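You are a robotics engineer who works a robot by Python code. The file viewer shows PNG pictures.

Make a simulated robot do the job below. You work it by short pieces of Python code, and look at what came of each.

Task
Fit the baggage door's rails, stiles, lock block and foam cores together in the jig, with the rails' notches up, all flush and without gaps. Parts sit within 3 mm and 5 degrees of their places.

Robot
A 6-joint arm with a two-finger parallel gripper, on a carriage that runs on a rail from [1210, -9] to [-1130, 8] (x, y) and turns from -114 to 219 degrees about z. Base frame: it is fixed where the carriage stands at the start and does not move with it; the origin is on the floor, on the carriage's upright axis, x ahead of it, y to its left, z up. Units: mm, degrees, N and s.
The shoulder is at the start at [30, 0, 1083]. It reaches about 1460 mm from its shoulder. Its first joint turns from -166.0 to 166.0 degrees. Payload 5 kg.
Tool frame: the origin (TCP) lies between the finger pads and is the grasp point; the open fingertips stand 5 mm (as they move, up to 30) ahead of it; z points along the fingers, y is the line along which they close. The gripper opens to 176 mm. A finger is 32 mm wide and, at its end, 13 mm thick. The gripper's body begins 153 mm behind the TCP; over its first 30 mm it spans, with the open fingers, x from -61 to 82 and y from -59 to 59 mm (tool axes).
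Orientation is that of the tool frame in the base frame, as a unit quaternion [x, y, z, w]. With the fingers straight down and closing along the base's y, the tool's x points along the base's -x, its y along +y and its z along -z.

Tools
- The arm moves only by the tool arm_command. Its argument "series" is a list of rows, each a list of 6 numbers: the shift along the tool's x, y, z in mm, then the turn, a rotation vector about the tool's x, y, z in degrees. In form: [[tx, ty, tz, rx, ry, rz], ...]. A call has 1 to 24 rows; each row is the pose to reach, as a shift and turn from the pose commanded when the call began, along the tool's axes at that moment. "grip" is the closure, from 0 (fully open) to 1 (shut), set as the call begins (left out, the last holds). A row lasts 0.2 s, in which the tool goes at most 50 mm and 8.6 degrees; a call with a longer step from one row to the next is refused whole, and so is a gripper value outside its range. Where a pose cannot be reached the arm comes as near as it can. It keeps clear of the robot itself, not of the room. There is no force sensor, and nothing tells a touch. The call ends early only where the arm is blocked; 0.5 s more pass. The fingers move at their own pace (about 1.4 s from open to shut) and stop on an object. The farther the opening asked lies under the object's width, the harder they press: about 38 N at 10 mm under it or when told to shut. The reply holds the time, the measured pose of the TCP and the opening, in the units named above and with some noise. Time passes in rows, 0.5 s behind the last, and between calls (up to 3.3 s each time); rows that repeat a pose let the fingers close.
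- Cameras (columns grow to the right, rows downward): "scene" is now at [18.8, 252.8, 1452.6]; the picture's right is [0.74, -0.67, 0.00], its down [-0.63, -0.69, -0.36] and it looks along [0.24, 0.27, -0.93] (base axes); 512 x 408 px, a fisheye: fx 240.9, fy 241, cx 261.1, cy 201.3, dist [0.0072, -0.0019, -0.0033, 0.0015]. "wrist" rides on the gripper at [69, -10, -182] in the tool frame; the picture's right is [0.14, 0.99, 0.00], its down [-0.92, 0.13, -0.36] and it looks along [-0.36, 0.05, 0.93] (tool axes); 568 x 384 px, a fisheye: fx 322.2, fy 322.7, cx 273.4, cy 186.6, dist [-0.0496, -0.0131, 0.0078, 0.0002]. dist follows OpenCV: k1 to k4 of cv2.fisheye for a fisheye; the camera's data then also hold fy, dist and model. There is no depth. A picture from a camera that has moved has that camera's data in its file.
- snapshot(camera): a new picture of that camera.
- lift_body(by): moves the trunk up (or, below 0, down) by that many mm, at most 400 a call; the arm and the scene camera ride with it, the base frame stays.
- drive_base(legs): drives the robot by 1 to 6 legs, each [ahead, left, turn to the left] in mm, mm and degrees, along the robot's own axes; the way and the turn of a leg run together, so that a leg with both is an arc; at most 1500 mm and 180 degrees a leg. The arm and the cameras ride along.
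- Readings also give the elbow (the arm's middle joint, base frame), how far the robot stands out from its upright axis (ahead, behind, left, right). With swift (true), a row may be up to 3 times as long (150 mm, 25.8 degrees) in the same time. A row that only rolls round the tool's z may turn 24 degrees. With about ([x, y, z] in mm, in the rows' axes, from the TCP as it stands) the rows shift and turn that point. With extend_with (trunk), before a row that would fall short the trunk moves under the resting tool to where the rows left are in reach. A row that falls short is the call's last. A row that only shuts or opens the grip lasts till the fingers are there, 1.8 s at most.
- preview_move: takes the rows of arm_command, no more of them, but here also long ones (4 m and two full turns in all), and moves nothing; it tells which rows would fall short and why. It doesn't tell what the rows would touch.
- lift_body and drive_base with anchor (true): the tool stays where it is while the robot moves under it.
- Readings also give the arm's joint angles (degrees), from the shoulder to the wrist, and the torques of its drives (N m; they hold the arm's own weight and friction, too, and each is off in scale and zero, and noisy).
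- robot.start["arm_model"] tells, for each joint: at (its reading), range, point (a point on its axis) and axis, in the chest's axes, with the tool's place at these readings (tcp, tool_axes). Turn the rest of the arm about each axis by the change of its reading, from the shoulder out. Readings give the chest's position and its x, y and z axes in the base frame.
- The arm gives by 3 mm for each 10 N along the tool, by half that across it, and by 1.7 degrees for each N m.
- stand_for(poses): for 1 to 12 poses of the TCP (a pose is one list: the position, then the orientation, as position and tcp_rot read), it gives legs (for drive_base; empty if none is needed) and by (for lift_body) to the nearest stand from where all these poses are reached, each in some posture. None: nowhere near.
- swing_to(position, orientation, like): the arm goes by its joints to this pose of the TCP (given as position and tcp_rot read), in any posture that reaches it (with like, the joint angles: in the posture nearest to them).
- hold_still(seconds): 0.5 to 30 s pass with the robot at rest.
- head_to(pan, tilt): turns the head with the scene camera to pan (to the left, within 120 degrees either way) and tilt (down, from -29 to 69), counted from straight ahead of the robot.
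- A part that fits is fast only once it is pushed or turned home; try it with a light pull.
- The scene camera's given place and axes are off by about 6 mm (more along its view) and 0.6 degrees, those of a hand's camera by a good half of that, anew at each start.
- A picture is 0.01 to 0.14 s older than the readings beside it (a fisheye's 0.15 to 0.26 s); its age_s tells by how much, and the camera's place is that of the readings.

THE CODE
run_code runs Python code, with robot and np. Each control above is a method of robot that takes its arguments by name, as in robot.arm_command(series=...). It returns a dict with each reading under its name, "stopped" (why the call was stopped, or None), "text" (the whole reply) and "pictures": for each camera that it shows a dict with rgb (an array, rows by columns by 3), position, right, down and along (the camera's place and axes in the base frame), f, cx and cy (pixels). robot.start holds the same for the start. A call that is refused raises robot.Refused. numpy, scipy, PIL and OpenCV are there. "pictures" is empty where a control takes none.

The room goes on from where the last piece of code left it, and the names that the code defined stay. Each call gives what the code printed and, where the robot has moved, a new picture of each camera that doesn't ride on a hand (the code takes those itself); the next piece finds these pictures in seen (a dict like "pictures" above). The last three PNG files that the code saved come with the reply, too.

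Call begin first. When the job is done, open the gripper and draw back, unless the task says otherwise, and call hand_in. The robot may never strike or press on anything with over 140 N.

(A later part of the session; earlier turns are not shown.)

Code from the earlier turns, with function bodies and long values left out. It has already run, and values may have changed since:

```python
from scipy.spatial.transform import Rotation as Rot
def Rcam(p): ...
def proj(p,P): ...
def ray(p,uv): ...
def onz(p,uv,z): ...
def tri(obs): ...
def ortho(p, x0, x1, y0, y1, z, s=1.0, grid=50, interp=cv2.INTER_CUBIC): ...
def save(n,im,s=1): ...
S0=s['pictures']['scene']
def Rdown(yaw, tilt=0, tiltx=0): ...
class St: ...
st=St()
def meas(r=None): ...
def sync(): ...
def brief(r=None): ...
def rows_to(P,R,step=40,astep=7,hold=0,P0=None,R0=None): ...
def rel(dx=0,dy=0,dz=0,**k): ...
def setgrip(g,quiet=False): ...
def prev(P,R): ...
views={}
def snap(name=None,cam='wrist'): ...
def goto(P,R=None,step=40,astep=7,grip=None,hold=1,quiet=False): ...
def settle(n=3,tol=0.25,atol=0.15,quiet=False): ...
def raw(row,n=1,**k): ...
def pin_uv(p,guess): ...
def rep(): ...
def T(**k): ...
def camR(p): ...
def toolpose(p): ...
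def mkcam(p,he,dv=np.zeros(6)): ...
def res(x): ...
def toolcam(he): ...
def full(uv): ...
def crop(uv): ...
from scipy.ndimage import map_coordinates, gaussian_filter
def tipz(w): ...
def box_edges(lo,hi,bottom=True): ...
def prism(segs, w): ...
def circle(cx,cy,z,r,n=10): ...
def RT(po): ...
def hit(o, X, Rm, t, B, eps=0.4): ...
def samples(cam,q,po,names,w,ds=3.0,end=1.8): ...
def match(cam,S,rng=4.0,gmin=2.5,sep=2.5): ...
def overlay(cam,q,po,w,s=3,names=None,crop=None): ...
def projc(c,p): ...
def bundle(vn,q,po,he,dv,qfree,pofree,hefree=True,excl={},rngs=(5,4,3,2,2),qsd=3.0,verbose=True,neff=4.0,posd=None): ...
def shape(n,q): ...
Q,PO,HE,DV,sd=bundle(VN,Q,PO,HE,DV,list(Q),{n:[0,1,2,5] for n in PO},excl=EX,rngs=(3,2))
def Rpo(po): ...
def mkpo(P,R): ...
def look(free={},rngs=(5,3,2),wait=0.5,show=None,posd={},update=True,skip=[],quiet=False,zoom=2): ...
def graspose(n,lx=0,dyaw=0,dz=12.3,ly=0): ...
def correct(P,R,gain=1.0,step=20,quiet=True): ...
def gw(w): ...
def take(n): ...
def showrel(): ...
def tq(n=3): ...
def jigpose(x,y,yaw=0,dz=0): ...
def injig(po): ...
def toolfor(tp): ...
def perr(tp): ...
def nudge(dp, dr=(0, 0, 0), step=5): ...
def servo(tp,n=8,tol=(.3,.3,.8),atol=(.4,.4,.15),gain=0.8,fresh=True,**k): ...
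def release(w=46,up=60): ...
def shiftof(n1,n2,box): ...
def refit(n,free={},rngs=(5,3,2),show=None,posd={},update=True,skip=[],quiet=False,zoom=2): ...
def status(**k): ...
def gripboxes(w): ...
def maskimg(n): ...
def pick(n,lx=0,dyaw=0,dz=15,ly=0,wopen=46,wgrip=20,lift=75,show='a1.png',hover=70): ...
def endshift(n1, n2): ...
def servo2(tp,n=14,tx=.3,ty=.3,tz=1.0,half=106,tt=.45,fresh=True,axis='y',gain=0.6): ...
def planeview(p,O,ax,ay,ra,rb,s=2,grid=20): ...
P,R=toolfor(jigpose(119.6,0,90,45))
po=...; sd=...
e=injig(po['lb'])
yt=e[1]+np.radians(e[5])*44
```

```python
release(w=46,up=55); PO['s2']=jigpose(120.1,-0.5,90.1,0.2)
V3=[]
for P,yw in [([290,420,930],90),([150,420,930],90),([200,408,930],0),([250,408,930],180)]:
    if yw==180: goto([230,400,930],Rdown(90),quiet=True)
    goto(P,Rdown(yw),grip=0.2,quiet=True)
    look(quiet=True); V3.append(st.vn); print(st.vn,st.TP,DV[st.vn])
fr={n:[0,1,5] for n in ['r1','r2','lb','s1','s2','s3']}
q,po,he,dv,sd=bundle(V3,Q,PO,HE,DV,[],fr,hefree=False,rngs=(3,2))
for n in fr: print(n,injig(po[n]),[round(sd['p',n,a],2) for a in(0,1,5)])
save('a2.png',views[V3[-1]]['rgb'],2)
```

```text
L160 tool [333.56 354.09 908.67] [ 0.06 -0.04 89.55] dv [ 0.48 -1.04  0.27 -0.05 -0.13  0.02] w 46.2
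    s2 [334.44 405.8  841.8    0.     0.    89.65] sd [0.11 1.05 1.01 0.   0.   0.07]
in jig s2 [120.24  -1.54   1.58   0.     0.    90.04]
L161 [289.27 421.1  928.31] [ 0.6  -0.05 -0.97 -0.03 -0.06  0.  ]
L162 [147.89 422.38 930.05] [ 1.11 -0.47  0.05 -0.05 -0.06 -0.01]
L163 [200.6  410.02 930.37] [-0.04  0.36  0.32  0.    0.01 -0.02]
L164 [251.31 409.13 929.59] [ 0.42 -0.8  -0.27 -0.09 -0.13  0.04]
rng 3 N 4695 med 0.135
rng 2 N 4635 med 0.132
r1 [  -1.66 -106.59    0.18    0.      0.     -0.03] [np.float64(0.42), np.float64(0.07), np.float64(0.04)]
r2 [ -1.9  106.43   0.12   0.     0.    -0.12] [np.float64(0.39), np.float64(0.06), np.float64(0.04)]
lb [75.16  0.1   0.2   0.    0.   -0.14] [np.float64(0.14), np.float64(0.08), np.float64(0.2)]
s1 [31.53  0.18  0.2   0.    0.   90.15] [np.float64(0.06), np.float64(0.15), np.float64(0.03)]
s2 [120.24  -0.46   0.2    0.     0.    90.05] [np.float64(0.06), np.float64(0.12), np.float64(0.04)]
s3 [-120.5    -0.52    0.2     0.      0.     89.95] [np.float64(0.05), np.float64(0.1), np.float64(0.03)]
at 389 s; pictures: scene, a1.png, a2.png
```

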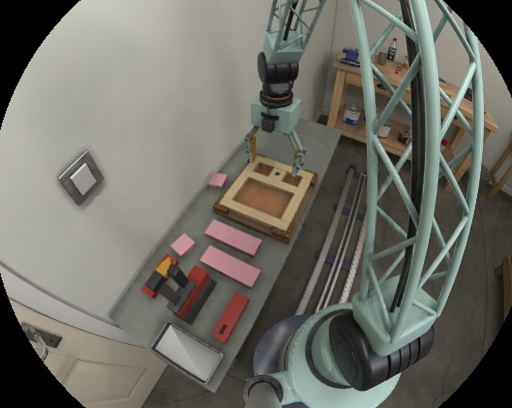

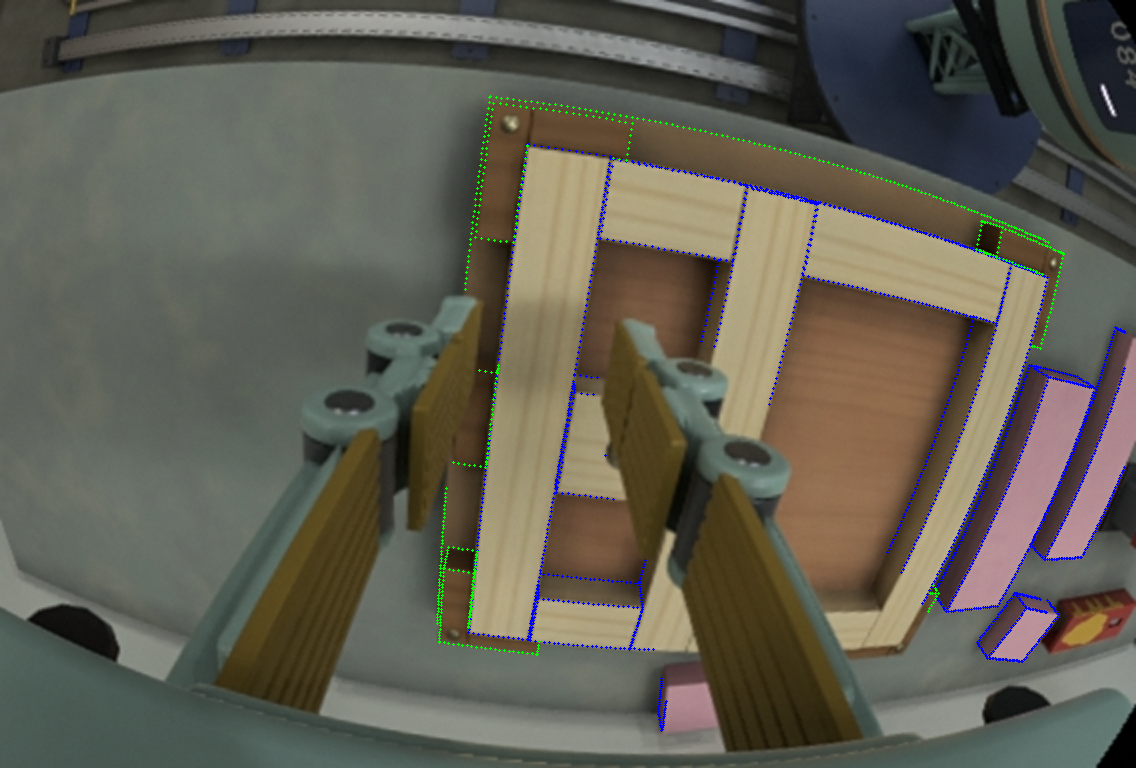

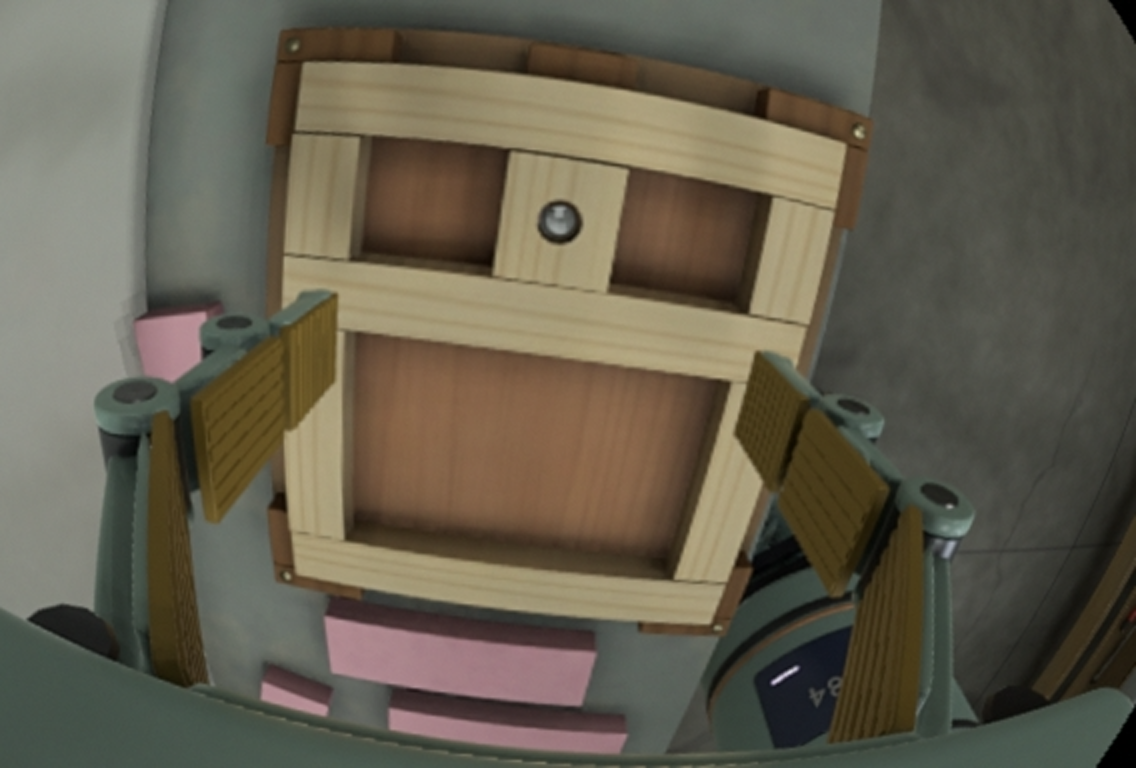

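```python
_samples=samples
def samples(cam,q,po,names,w,ds=3.0,end=1.8):
    S=_samples(cam,q,po,names,w,ds,end); SH={n:shape(n,q) for n in po}
    for s in S:
        n=s['n']
        if n=='jig' or len(s['ei'])==0: continue
        E=np.array(SH[n][0],float); Rm,t=RT(po[n]); X=(E[s['ei'],0]*(1-s['tt'][:,None])+E[s['ei'],1]*s['tt'][:,None])@Rm.T+t
        bad=np.zeros(len(X),bool)
        for m in po:
            if m in(n,'jig') or np.linalg.norm(po[m][:2]-po[n][:2])>280: continue
            R2,t2=RT(po[m]); Xl=(X-t2)@R2
            for lo,hi in SH[m][1]:
                bad|=(np.abs(Xl[:,2]-hi[2])<2)&(Xl[:,0]>lo[0]-2.5)&(Xl[:,0]<hi[0]+2.5)&(Xl[:,1]>lo[1]-2.5)&(Xl[:,1]<hi[1]+2.5)&(hi[2]==0)
        for k in('ei','tt','uv','tg'): s[k]=s[k][~bad]
    return S
fr={n:[0,1,5] for n in ['lb','s1','s2','s3']}; fr['r1']=[1,5]; fr['r2']=[1,5]
q,po,he,dv,sd=bundle(V3,Q,PO,HE,DV,[],fr,hefree=False,rngs=(3,2))
for n in fr: print(n,injig(po[n])); PO[n]=po[n]
goto([300,380,960],Rdown(90),grip=gw(75),quiet=True)
Sa=snap(cam='scene')
r=robot.drive_base(legs=[[-160*np.cos(np.radians(38.3)),160*np.sin(np.radians(38.3)),0]]); st.last=r; print(r['text']); sync()
Sb=snap(cam='scene')
save('a1.png',Sa['rgb'][120:400,20:280],4); save('a2.png',Sb['rgb'][80:360,40:300],4)
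```

```text
rng 3 N 4696 med 0.138
rng 2 N 4654 med 0.134
lb [74.9   0.11  0.2   0.    0.   -0.2 ]
s1 [31.55  0.21  0.2   0.    0.   90.15]
s2 [120.26  -0.45   0.2    0.     0.    90.07]
s3 [-120.49   -0.54    0.2     0.      0.     89.96]
r1 [  -0.42 -106.59    0.18    0.      0.     -0.03]
r2 [ -0.61 106.44   0.12   0.     0.    -0.12]
time: 393.2
position: [142.0, 382.0, 959.7]
tcp_rot: [-0.706, 0.709, 0.001, 0.0]
grip_width: 74.5
joint angles: [2.3, 24.6, 0.0, 120.9, 0.1, 34.6, -53.9]
joint torques: [0.42, -47.46, 0.1, -14.28, -0.24, 0.18, 0.07]
elbow: [-102.1, 203.5, 1654.8]
trunk travel left (down, up): [-50.0, 300.0]
robot x, y, heading: [-378.4, 2.0, 38.3]
stands out: [1505.0, 849.0, 718.0, 1243.0]
chest position: [-380.6, 2.8, 1082.8]
chest axes: [[0.7852, 0.6193, 0.0001], [-0.6193, 0.7852, 0.0001], [0.0, -0.0002, 1.0]]
head pan, tilt: [-12.0, 52.0]
at 393 s; pictures: scene, a1.png, a2.png
```

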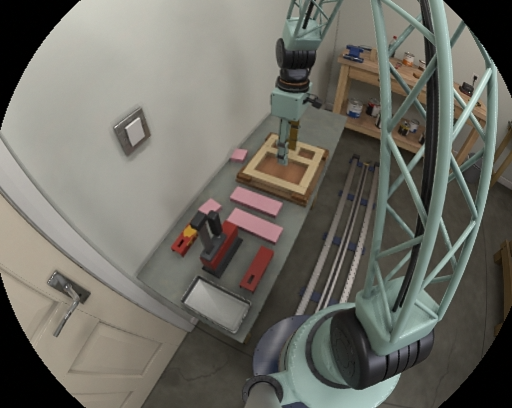

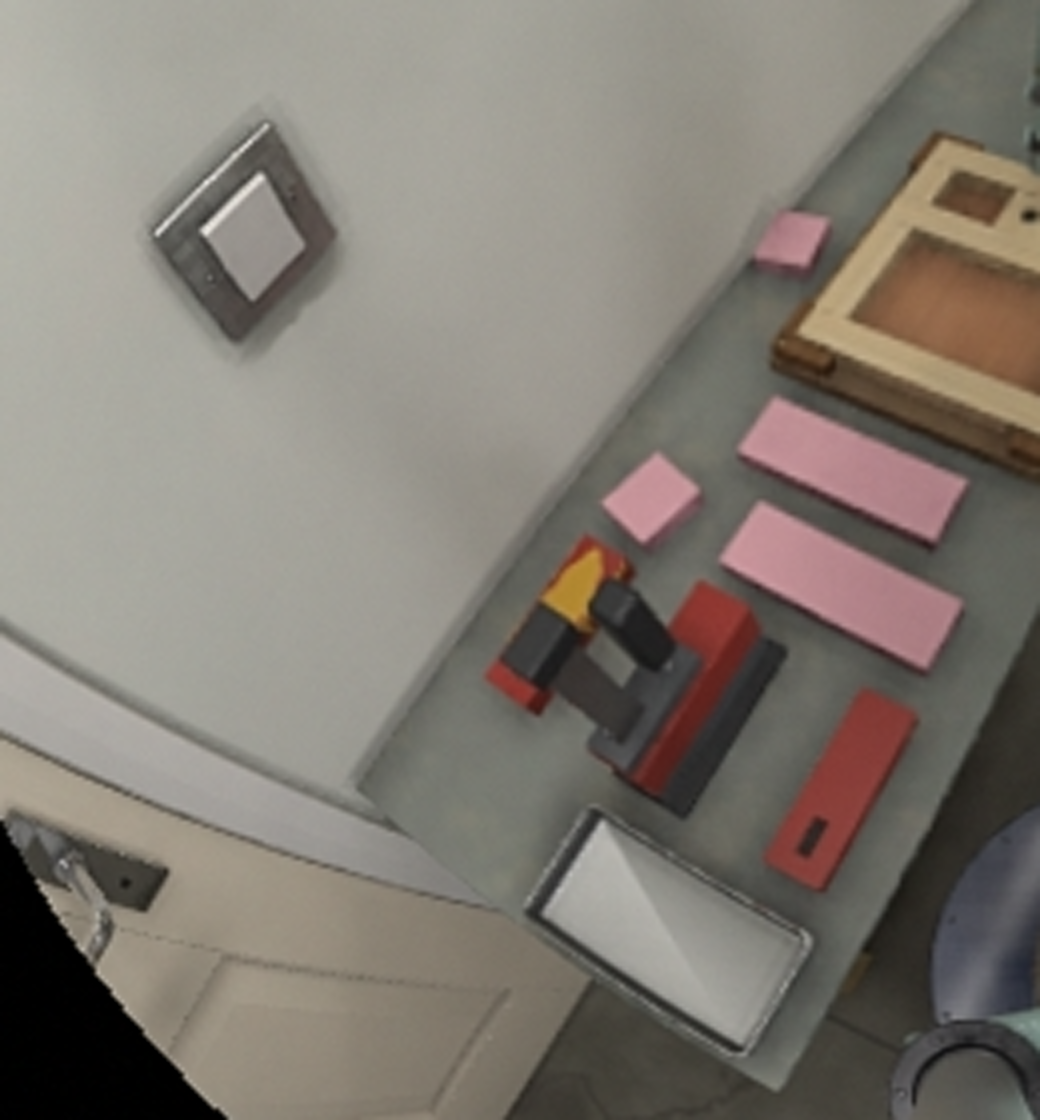

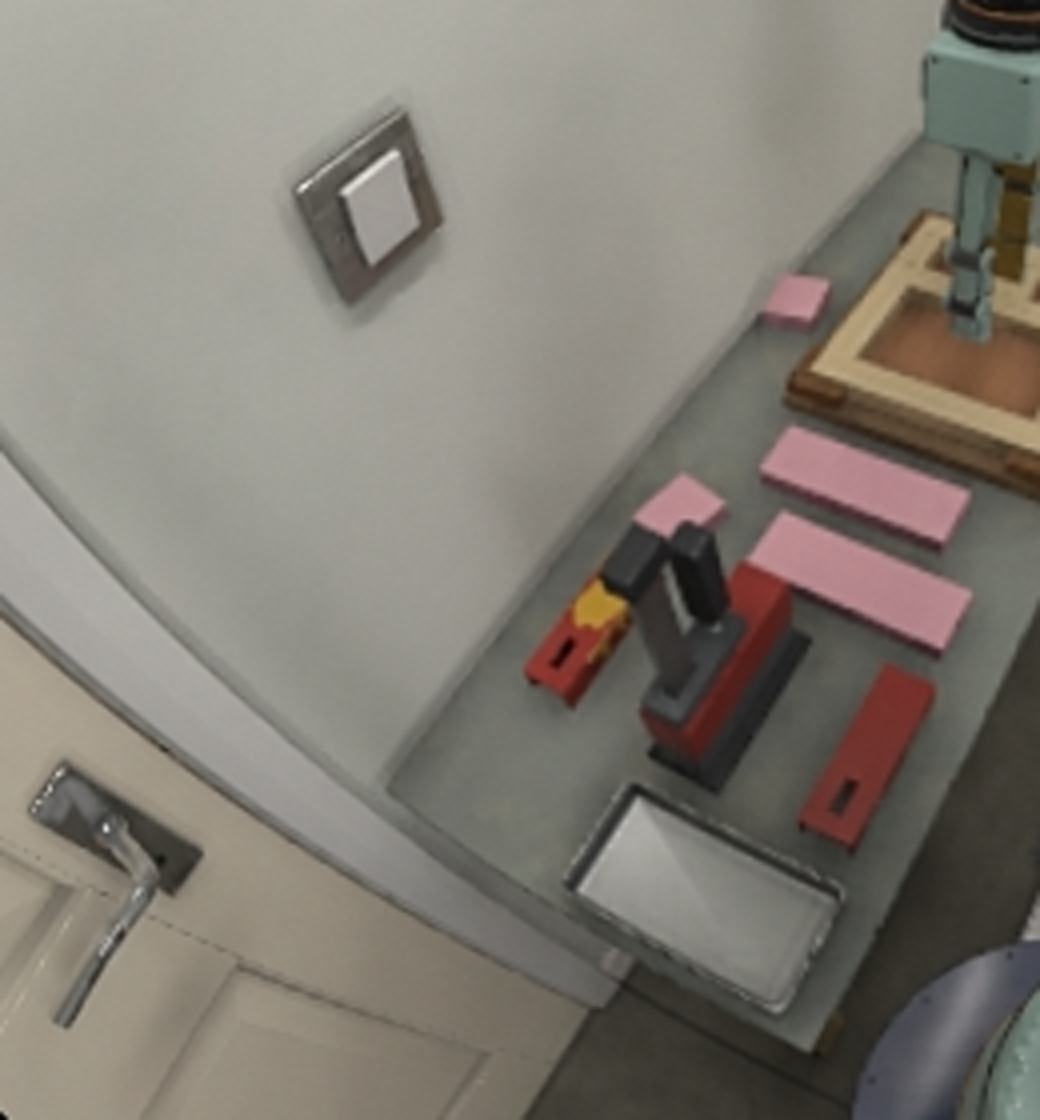

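```python
fa=lambda uv:(np.array(uv)+.5)/4-.5+[20,120]; fb=lambda uv:(np.array(uv)+.5)/4-.5+[40,80]; f0=lambda uv:(np.array(uv)+.5)/3-.5
for k,a,b,c in [('plate top xlo',(153,236),(295,190),(6,566)),('plate top xhi',(267,122),(403,110),(88,470)),('plate bot xhi',(338,235),(444,222),(171,537)),('plate bot xlo',(236,341),(351,302),(96,617)),
  ('rocker top xlo',(201,232),(340,194),(41,562)),('rocker bot xhi',(304,245),(420,225),(135,555)),
  ('red block xhi ylo',(752,610),(788,588),(493,855)),('red block xhi yhi',(702,581),(741,562),(466,817)),('short handle',(615,597),(692,537),(352,880)),('long handle',(540,645),(633,562),(275,912)),
  ('jaw front xhi ylo',(917,714),(934,684),(602,962)),('jaw back xhi yhi',(586,537),None,(422,716)),('f2 corner',(963,604),(972,594),(674,890))]:
    obs=[(Sa,fa(a)),(S0,f0(c))]+([(Sb,fb(b))] if b else []); X,e=tri(obs); print(k,X,np.abs(e).max())
```

```text
plate top xlo [-245.9   642.13 1229.86] 0.5
plate top xhi [-161.47  645.32 1227.68] 0.9
plate bot xhi [-161.74  640.73 1145.54] 0.5
plate bot xlo [-244.55  640.13 1147.35] 0.6
rocker top xlo [-225.46  634.74 1214.58] 0.3
rocker bot xhi [-183.79  633.52 1162.21] 0.4
red block xhi ylo [-155.99  415.11  880.8 ] 0.4
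red block xhi yhi [-155.16  454.58  885.43] 0.6
short handle [-216.78  432.98 1009.8 ] 1.8
long handle [-264.25  435.   1046.  ] 0.8
jaw front xhi ylo [-154.49  296.06  825.44] 0.7
jaw back xhi yhi [-155.75  586.77  818.45] 0.5
f2 corner [-64.4  304.76 816.96] 0.5
at 393 s; pictures: none, as the robot has not moved
```

```python
pick('f1',lx=0,dz=21.5,wopen=72,wgrip=53,lift=75,show='a2.png')
```

```text
L165 tool [ -2.97 433.9  910.68] [ 0.16 -0.04 89.74] dv [-0.12 -0.81 -0.48 -0.07  0.05 -0.03] w 71.5
    f1 [ -2.15 433.55 819.68   0.     0.    89.93] sd [0.07 0.12 0.   0.   0.   0.06]
L166 tool [ -2.17 433.38 868.4 ] [-0.04 -0.04 90.26] dv [ 0.23  0.33  0.03 -0.06 -0.06  0.01] w 71.5
    f1 [ -2.13 433.57 819.68   0.     0.    89.92] sd [0.06 0.11 0.   0.   0.   0.06]
L167 tool [ -1.93 434.74 841.29] [ 0.04 -0.   89.77] dv [-0.11 -0.85  0.26 -0.14  0.02  0.06] w 71.5
    f1 [ -2.16 433.59 819.68   0.     0.    89.97] sd [0.06 0.1  0.   0.   0.   0.05]
[ -2.13 433.57 841.18] [1.09, -49.08, -0.3, -8.11, -0.08, 0.11, -0.14]
L168 tool [ -1.95 434.75 841.28] [ 0.06  0.   89.78] dv [-0.12 -0.84  0.25 -0.17  0.03  0.05] w 59.0
    f1 [ -1.55 433.62 819.68   0.     0.    89.95] sd [0.06 0.11 0.   0.   0.   0.05]
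rel [ 1.13 -0.42 21.59] [-0.06 -0.    0.17]
jig [-216.26   23.62    3.77   -0.04    0.03   90.32] slip [0.12 0.04 0.8 ] [ 0.22 -0.54  0.03] cmd-true [ 1.16 -0.76 -0.13] tq [ -0.17 -47.95  -9.16  -0.15   0.05  -0.02]
jig [-215.59   24.1    53.88   -0.06    0.02   90.3 ] slip [0.07 0.11 0.95] [ 0.22 -0.45  0.  ] cmd-true [ 0.49 -1.24 -0.24] tq [ -0.22 -44.47 -10.71  -0.13   0.18   0.03]
at 404 s; pictures: scene, a2.png
```

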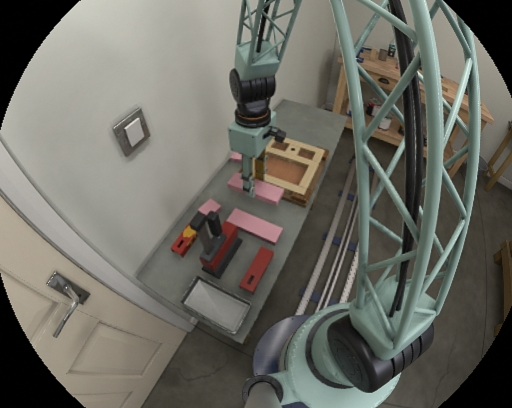

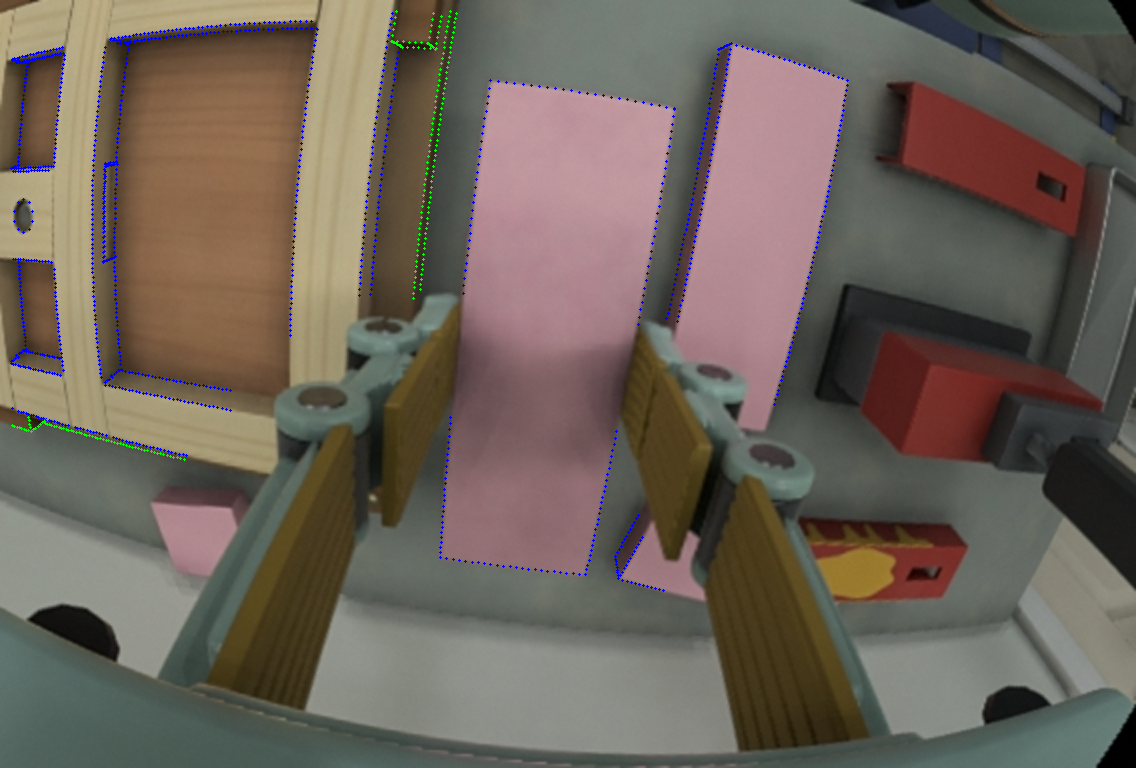

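```python
P,R=toolfor(jigpose(-73,0,90,45)); goto(P,R,step=25,quiet=True)
status()
servo2(jigpose(-73,-0.05,90,25),fresh=False,tx=1.0,ty=.6,half=89); save('a1.png',overlay(st.cam,Q,st.po,59,2))
for dz in [-3,-3,-3]:
    nudge([0,0,dz],step=2); status()
```

```text
jig [-73.56   1.53  44.39  -0.13   0.05  89.86] slip [-1.02  0.13  1.69] [ 0.07 -0.31 -0.11] cmd-true [ 0.6  -1.55  0.61] tq [  0.48 -52.15 -12.    -0.07   0.03   0.03]
  err [-0.56  1.58 19.39] [-0.05 -0.13 -0.14] end 0.79
  err [0.04 0.35 0.06] [-0.04 -0.12 -0.17] end 0.3
jig [-73.02   0.21  22.36  -0.13   0.03  89.83] slip [-1.23  0.06  1.89] [ 0.13  0.23 -0.03] cmd-true [ 0.61 -1.81  0.25] tq [  0.44 -52.63 -12.04  -0.12   0.14  -0.04]
jig [-72.94   0.19  19.96  -0.13   0.03  89.83] slip [-0.97  0.03  1.69] [ 0.07  0.1  -0.02] cmd-true [ 0.53 -1.79 -0.35] tq [  0.67 -52.87 -11.57  -0.11   0.05  -0.07]
jig [-73.45  -0.12  17.46  -0.14   0.03  89.83] slip [-1.28  0.04  1.71] [ 0.14  0.12 -0.01] cmd-true [ 1.06 -1.48 -0.85] tq [  0.17 -53.37 -12.04  -0.06   0.1   -0.04]
at 412 s; pictures: scene, a1.png
```

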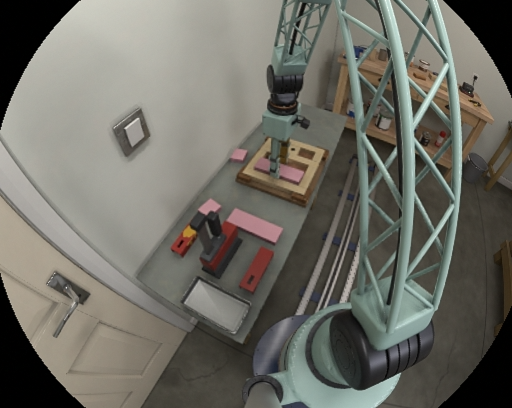

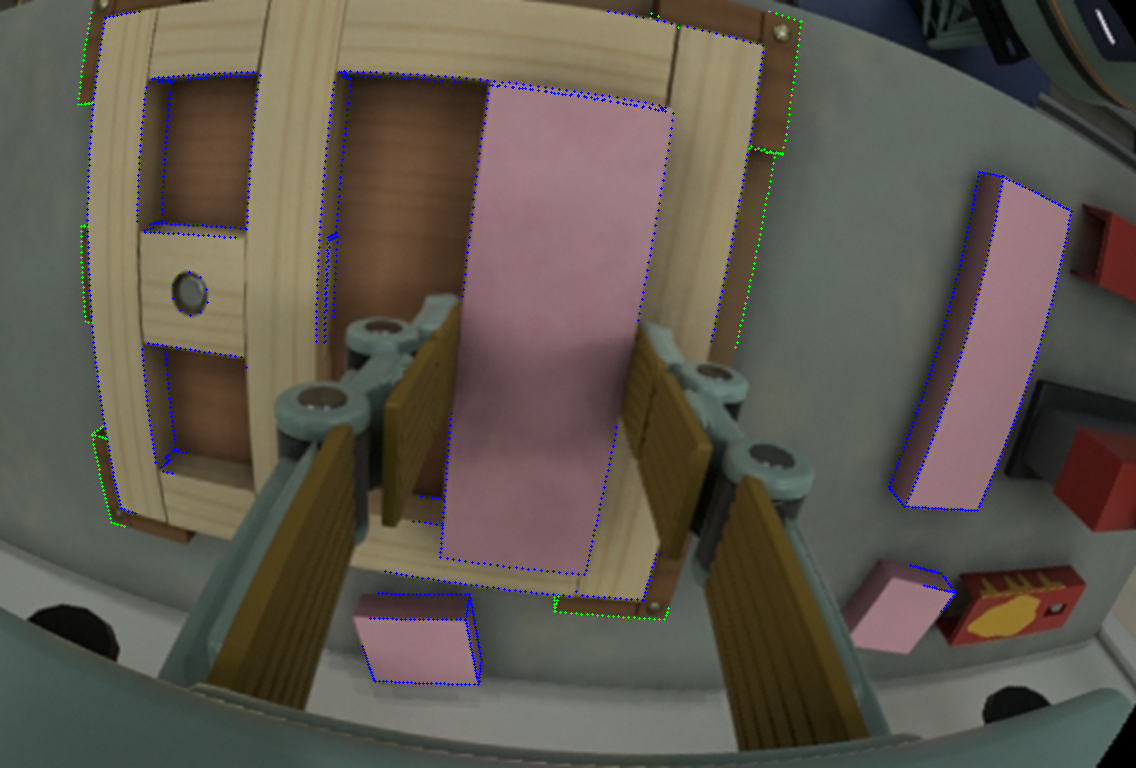

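```python
nudge([0,0,-5.5],step=2); status()
e=injig(PO['f1']); nudge([-75.1-e[0],-e[1]*.5,0],step=1); status()
e=injig(PO['f1']); nudge([(-75.1-e[0])*.6,0,9.2-e[2]],step=1); status()
save('a1.png',views[st.vn]['rgb'],2)
```

```text
jig [-73.96  -0.45  10.64  -0.13   0.03  89.83] slip [-0.86  0.01  1.57] [0.06 0.11 0.01] cmd-true [ 1.56 -1.15  0.47] tq [  0.66 -53.78 -11.23  -0.03   0.08  -0.09]
jig [-73.89  -0.42  10.66  -0.14   0.02  89.83] slip [-0.87  0.01  1.57] [0.06 0.12 0.02] cmd-true [ 0.36 -0.95  0.45] tq [  0.53 -54.05 -11.76  -0.11   0.23  -0.03]
jig [-74.74  -0.85  10.37  -0.03  -0.02  89.86] slip [-0.9  -0.02  1.69] [0.07 0.09 0.02] cmd-true [ 0.45 -0.5  -0.72] tq [  0.17 -52.08 -10.62  -0.22   0.28   0.03]
at 415 s; pictures: scene, a1.png
```

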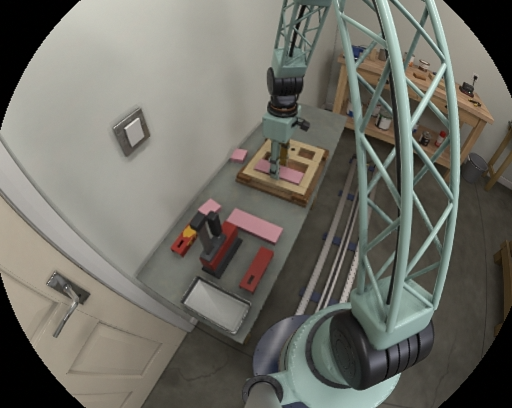

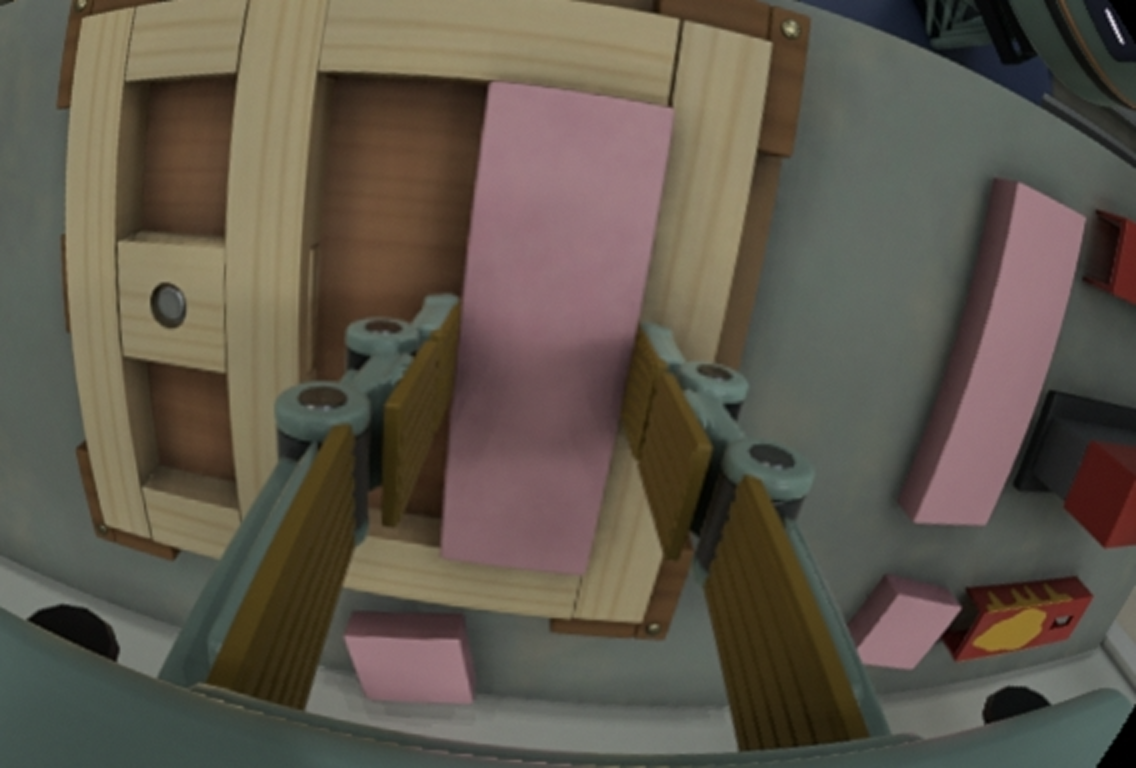

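```python
nudge([0,0,0.8],step=1); status()
def frelease(w,up=50):
    n=st.held; setgrip(gw(w),True); st.last=robot.hold_still(seconds=0.5); st.held=None
    e=injig(PO[n]); PO[n]=jigpose(e[0],e[1],e[5],0.3)
    rel(dz=up,step=12,quiet=True); look({n:[0,1,2,5]}); print('in jig',n,injig(PO[n])); save('a1.png',views[st.vn]['rgb'],2)
frelease(68)
```

```text
jig [-75.01  -0.    10.48  -0.13   0.04  89.99] slip [-0.98 -0.02  1.75] [0.16 0.09 0.02] cmd-true [ 0.75 -1.37 -0.02] tq [  0.06 -52.84 -10.21   0.13   0.28   0.2 ]
L180 tool [138.6  409.46 922.49] [-0.02  0.   89.45] dv [-0.07 -0.27  0.67 -0.13 -0.11  0.02] w 68.0
    f1 [141.94 408.62 840.77   0.     0.    89.38] sd [ 0.89 10.    9.96  0.    0.    0.08]
in jig f1 [-72.27  -0.02   0.54   0.     0.    89.77]
at 420 s; pictures: scene, a1.png
```

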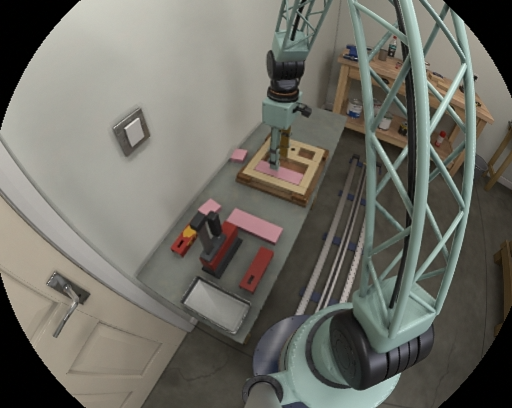

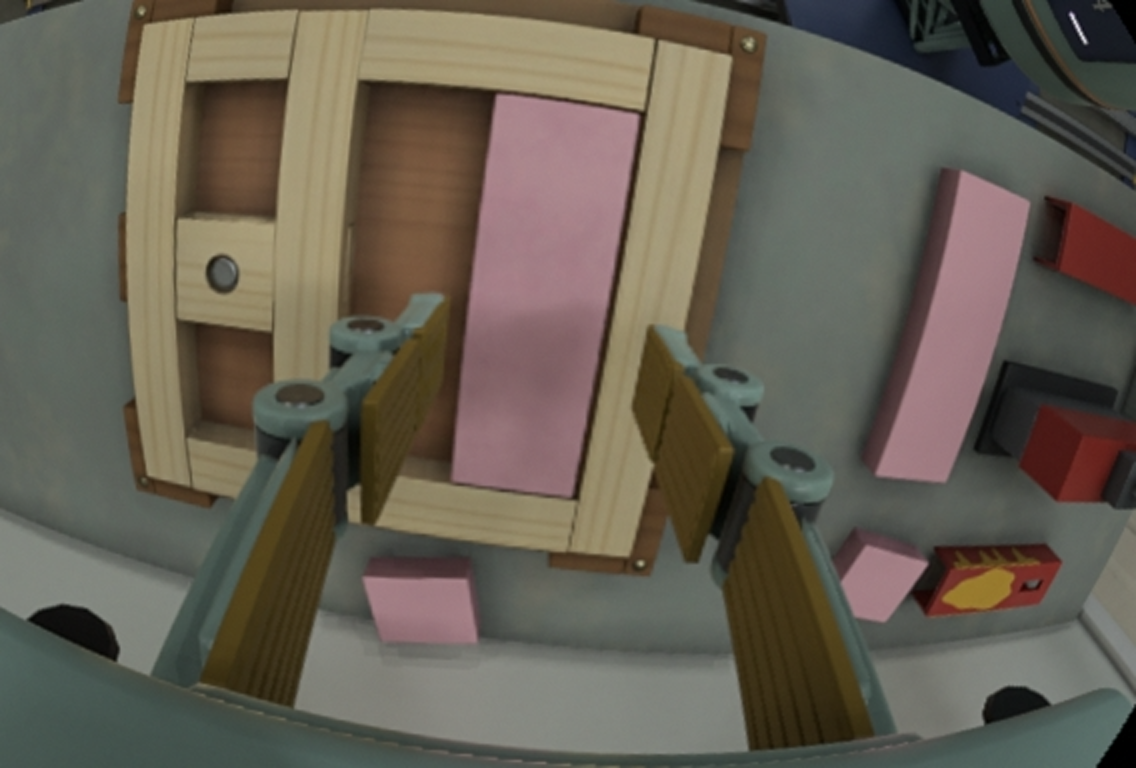

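```python
PO['f1']=jigpose(-72.3,0,89.8,0.3)
def tooljig():
    return injig(mkpo(st.TP,st.TR*Rot.from_quat([0,1,0,0]).inv()))
JY=PO['jig'][5]
def tcpjig(x,y,z): return jigpose(x,y,0,z)[:3]
goto(tcpjig(-17,0,70),Rdown(JY),grip=gw(100),quiet=True); look({'f1':[0,5]}); print(injig(PO['f1']),tooljig())
correct(tcpjig(-17,0,32),Rdown(JY)); look({'f1':[0,5]},quiet=True); print(injig(PO['f1']),tooljig())
correct(tcpjig(-18,0,15),Rdown(JY),step=6); look({'f1':[0,5]},quiet=True); print(injig(PO['f1']),tooljig(),st.last['joint torques'])
for dx in [-6,-2.5,-2]:
    nudge([dx,0,0],step=1.5); look({'f1':[0,5]},quiet=True); print(injig(PO['f1']),tooljig(),st.last['joint torques'])
save('a1.png',views[st.vn]['rgb'],2)
```

```text
L181 tool [196.9  409.9  909.69] [-0.02  0.09 -0.3 ] dv [-0.65 -0.61 -0.23  0.04  0.01 -0.  ] w 100.0
    f1 [141.82 408.64 840.53   0.     0.    89.42] sd [0.08 0.   0.   0.   0.   0.07]
[-72.39  -0.     0.3    0.     0.    89.8 ] [-17.33   1.64  69.47  -0.02   0.09   0.09]
[-72.41  -0.     0.3    0.     0.    89.83] [-17.21  -0.99  32.98   0.01   0.12   0.12]
[-72.3   0.    0.3   0.    0.   89.8] [-17.87   0.83  14.79   0.23  -0.29  -0.36] [0.63, -57.69, -0.85, -11.55, -0.13, 0.09, -0.04]
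[-72.31  -0.     0.3    0.     0.    89.88] [-23.65   0.66  15.13   0.21  -0.3   -0.37] [0.72, -56.28, -0.33, -12.12, -0.15, 0.29, -0.01]
[-72.46  -0.     0.3    0.     0.    89.77] [-26.6    0.91  14.69   0.16  -0.31  -0.41] [0.45, -56.88, 0.58, -12.31, 0.0, 0.23, -0.06]
[-74.93  -0.02   0.3    0.     0.    89.86] [-28.88   0.9   14.64   0.17  -0.3   -0.41] [0.46, -56.27, -0.46, -11.87, -0.07, 0.2, 0.04]
at 431 s; pictures: scene, a1.png
```

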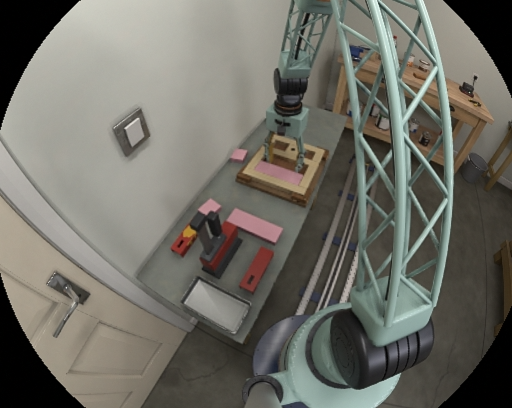

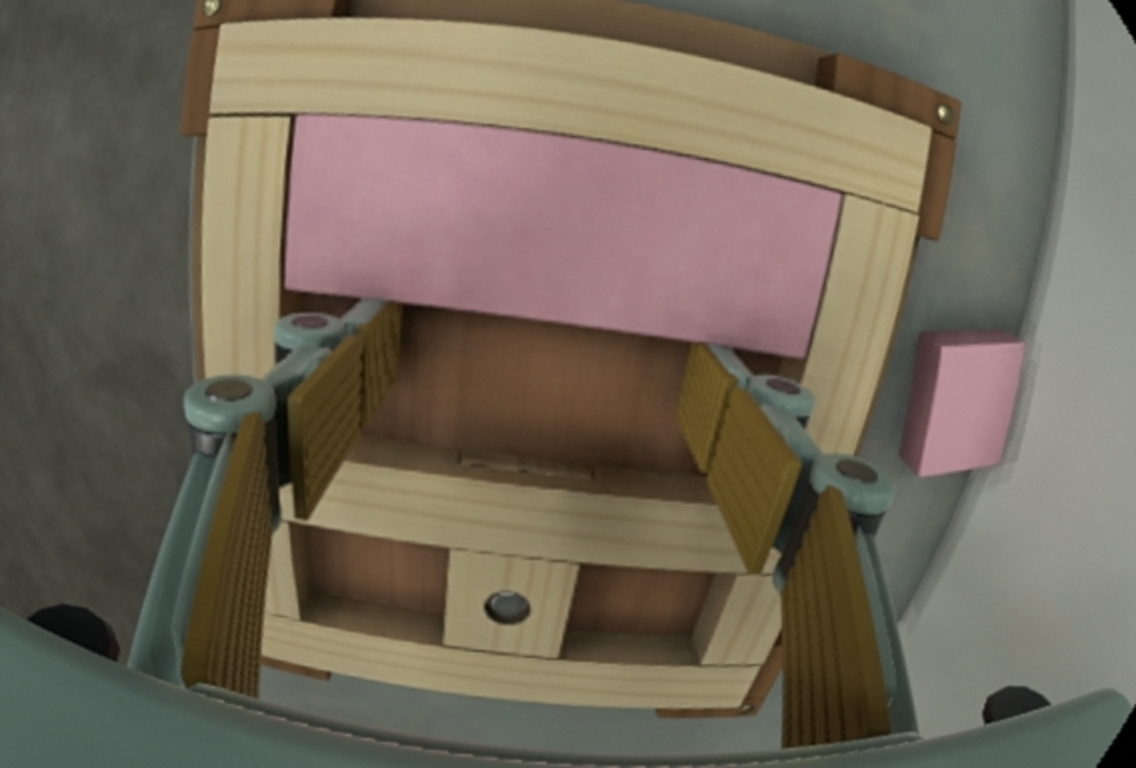

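```python
nudge([6,0,0],step=3); rel(dz=60,step=12,quiet=True); look({'f1':[0,5]},quiet=True); print(injig(PO['f1']))
goto([0,370,920],Rdown(88.8),grip=gw(69),quiet=True); look({'f2':[0,1,5]})
pick('f2',lx=-22,dz=24,wopen=69,wgrip=53,lift=75,show='a2.png')
```

```text
[-74.86  -0.02   0.3    0.     0.    89.85]
L188 tool [ -1.11 371.83 919.59] [ 0.08  0.2  88.83] dv [ 0.52 -0.18 -0.31 -0.11 -0.   -0.09] w 69.0
    f2 [-92.7  393.12 819.11   0.     0.    88.76] sd [0.13 0.37 0.   0.   0.   0.09]
L189 tool [-95.81 371.11 913.06] [ 0.09  0.24 88.83] dv [ 0.27 -0.59  0.88 -0.04  0.05 -0.  ] w 69.0
    f2 [-92.68 393.14 819.11   0.     0.    88.65] sd [0.12 0.22 0.   0.   0.   0.07]
L190 tool [-92.49 370.09 869.34] [ 0.09 -0.18 88.8 ] dv [-0.19 -1.04 -0.28 -0.05  0.14  0.01] w 69.0
    f2 [-92.7  393.33 819.11   0.     0.    88.64] sd [0.13 0.22 0.   0.   0.   0.07]
L191 tool [-92.29 372.99 844.21] [ 0.03  0.04 88.64] dv [-0.24 -1.14  0.48 -0.28 -0.04 -0.24] w 69.0
    f2 [-93.07 393.84 819.11   0.     0.    88.46] sd [0.15 0.23 0.   0.   0.   0.07]
[-93.22 371.33 843.11] [1.35, -41.01, -0.07, -4.64, 1.07, 0.16, -0.66]
L192 tool [-91.94 372.92 843.84] [-0.06  0.11 88.46] dv [ 0.26 -1.42  0.09 -0.18  0.05 -0.02] w 58.8
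    f2 [-91.06 393.45 819.11   0.     0.    88.71] sd [0.15 0.22 0.   0.   0.   0.07]
rel [-20.6   -0.3   24.69] [ 0.05 -0.11  0.25]
jig [-304.75  -17.34    3.01   -0.06   -0.1    89.11] slip [-1.24  0.06  1.3 ] [ 0.07  0.01 -0.01] cmd-true [0.24 0.12 0.  ] tq [  0.25 -39.83  -5.65  -0.03   0.01  -0.04]
jig [-306.05  -16.38   54.45   -0.06   -0.01   89.1 ] slip [-1.59  0.13  1.57] [ 0.02  0.03 -0.03] cmd-true [ 1.54 -0.89 -1.47] tq [  0.35 -35.24  -8.89  -0.15   0.17   0.05]
at 447 s; pictures: scene, a2.png
```

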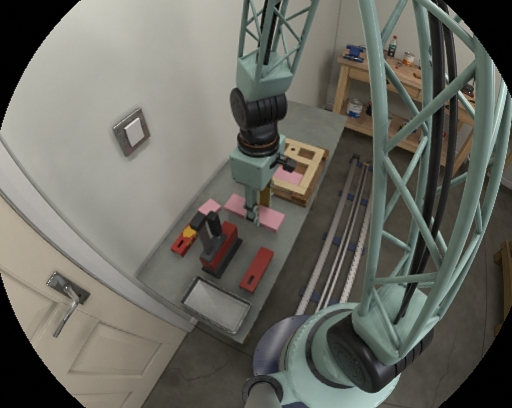

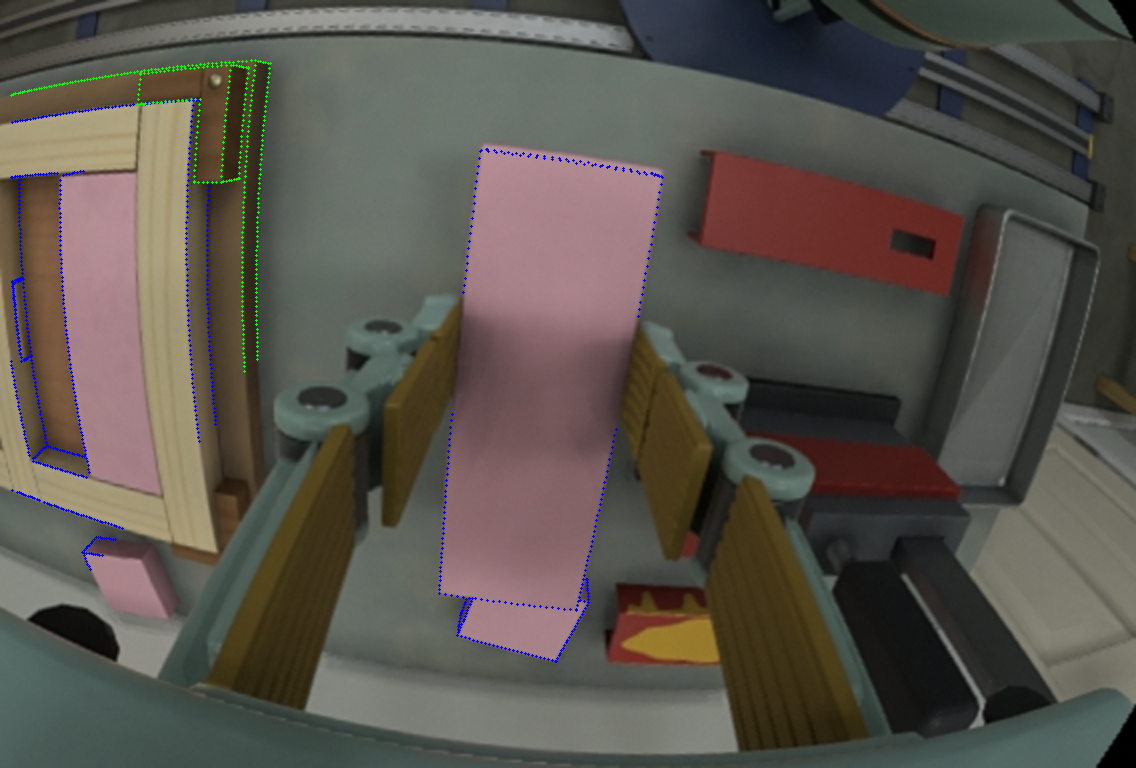

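```python
def ends(n,Lh,wy=20):
    tc=toolcam(HE); im=gaussian_filter(views[n]['rgb'].astype(float),(.6,.6,0)); o=[]
    for sx in(-1,1):
        t=np.arange(-5,5,0.1); X=np.array([[st.rel[0]+st.rel[1].apply([sx*(Lh+a),y,0]) for a in t] for y in np.linspace(-wy,wy,15)])
        uv=proj(tc,X); pr=np.stack([map_coordinates(im[...,c],[uv[...,1],uv[...,0]],order=1) for c in range(3)],-1).mean(0)
        g=gaussian_filter(np.linalg.norm(np.gradient(pr,axis=0),axis=1),3); o.append(round(sx*t[g.argmax()],2))
    return o
for n in ['L192','L193','L194']: print(n,ends(n,89.1))
P,R=toolfor(jigpose(-15,0,90,50)); goto(P,R,step=25,quiet=True)
status(); print(ends(st.vn,89.1))
p=snap(cam='scene')
save('o1.png',np.vstack([ortho(Sb,-450,0,250,650,825,2.0),ortho(p,-450,0,250,650,825,2.0)]))
save('a1.png',overlay(st.cam,Q,st.po,59,2))
```

```text
L192 [np.float64(-0.9), np.float64(0.1)]
L193 [np.float64(-0.9), np.float64(0.2)]
L194 [np.float64(-0.8), np.float64(-0.6)]
jig [-15.58   1.52  51.18   0.05   0.21  90.03] slip [-1.54  0.25  2.19] [-0.03 -0.37 -0.03] cmd-true [ 0.54 -1.62 -1.26] tq [  0.64 -54.65 -13.89  -0.06   0.14   0.  ]
[np.float64(-1.3), np.float64(0.2)]
at 451 s; pictures: scene, o1.png, a1.png
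```

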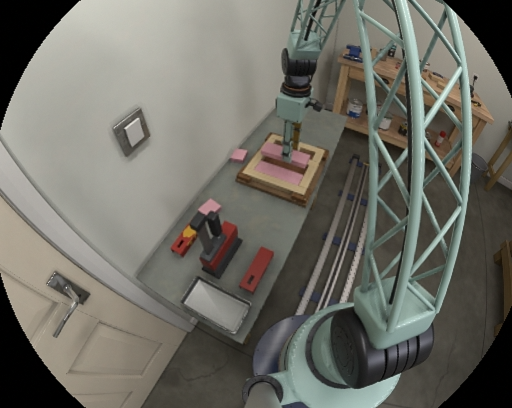

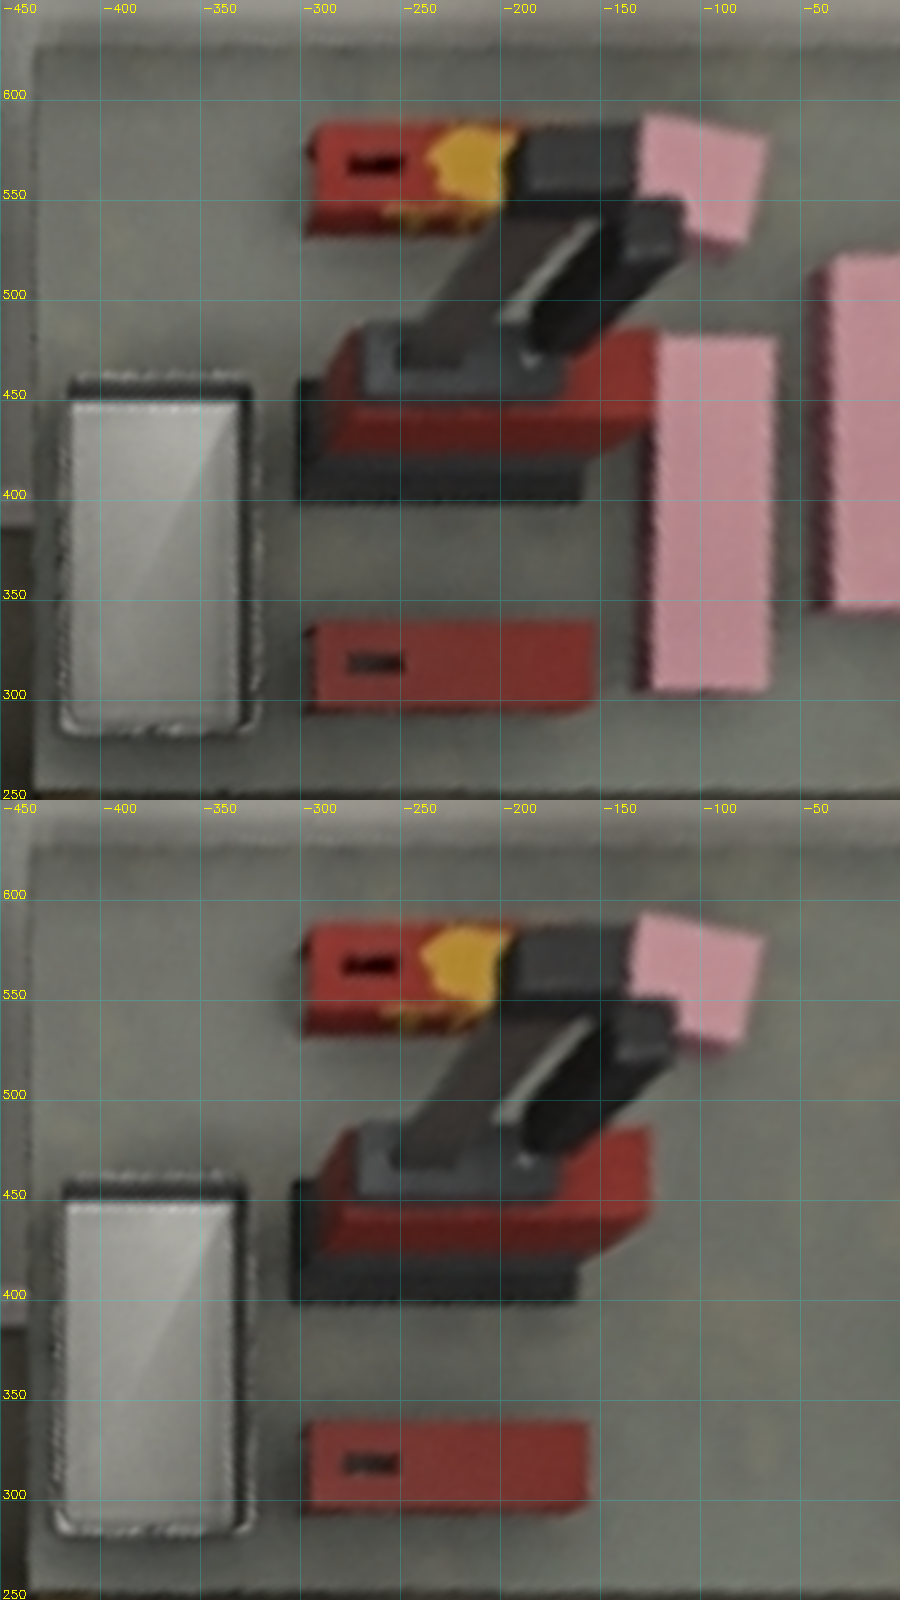

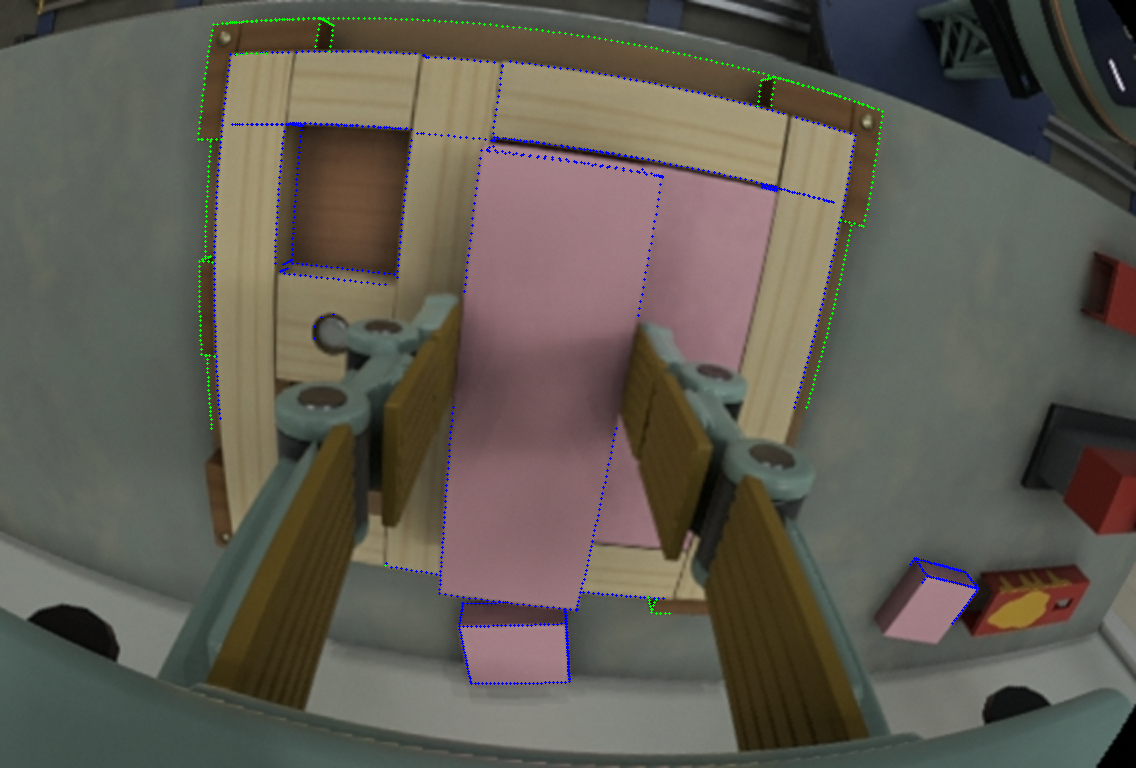

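```python
servo2(jigpose(-15.0,0.1,90,24),fresh=False,tx=.5,ty=.7,half=89)
for dz in [-2,-2.5,-3]:
    nudge([0,0,dz],step=2); status(); print(ends(st.vn,89.1))
save('a1.png',views[st.vn]['rgb'],2)
```

```text
err [-0.58  1.42 27.18] [-0.21  0.05  0.03] end 0.62
  err [-0.13  0.3  -1.31] [-0.21  0.02  0.03] end 0.18
  err [ 0.27 -0.63 -0.38] [-0.2   0.03  0.04] end 0.33
jig [-14.69  -0.55  22.22   0.04   0.21  90.03] slip [-1.18  0.16  1.81] [ 0.1   0.06 -0.  ] cmd-true [ 0.31 -1.14 -0.69] tq [  0.35 -56.14 -12.67  -0.13   0.04  -0.11]
[np.float64(-0.8), np.float64(-0.6)]
jig [-14.69  -0.49  19.81   0.04   0.22  90.03] slip [-1.2   0.15  1.87] [ 0.07  0.18 -0.01] cmd-true [ 0.32 -1.2  -0.78] tq [  0.41 -55.41 -12.8   -0.18   0.11   0.01]
[np.float64(-0.8), np.float64(-0.7)]
jig [-14.86  -0.55  16.28   0.01  -0.07  90.02] slip [-1.19  0.13  1.66] [ 0.01  0.09 -0.01] cmd-true [ 0.51 -1.03 -0.14] tq [  1.57 -55.38 -11.24  -0.37   0.78  -0.08]
[np.float64(-0.8), np.float64(-0.3)]
at 457 s; pictures: scene, a1.png
```

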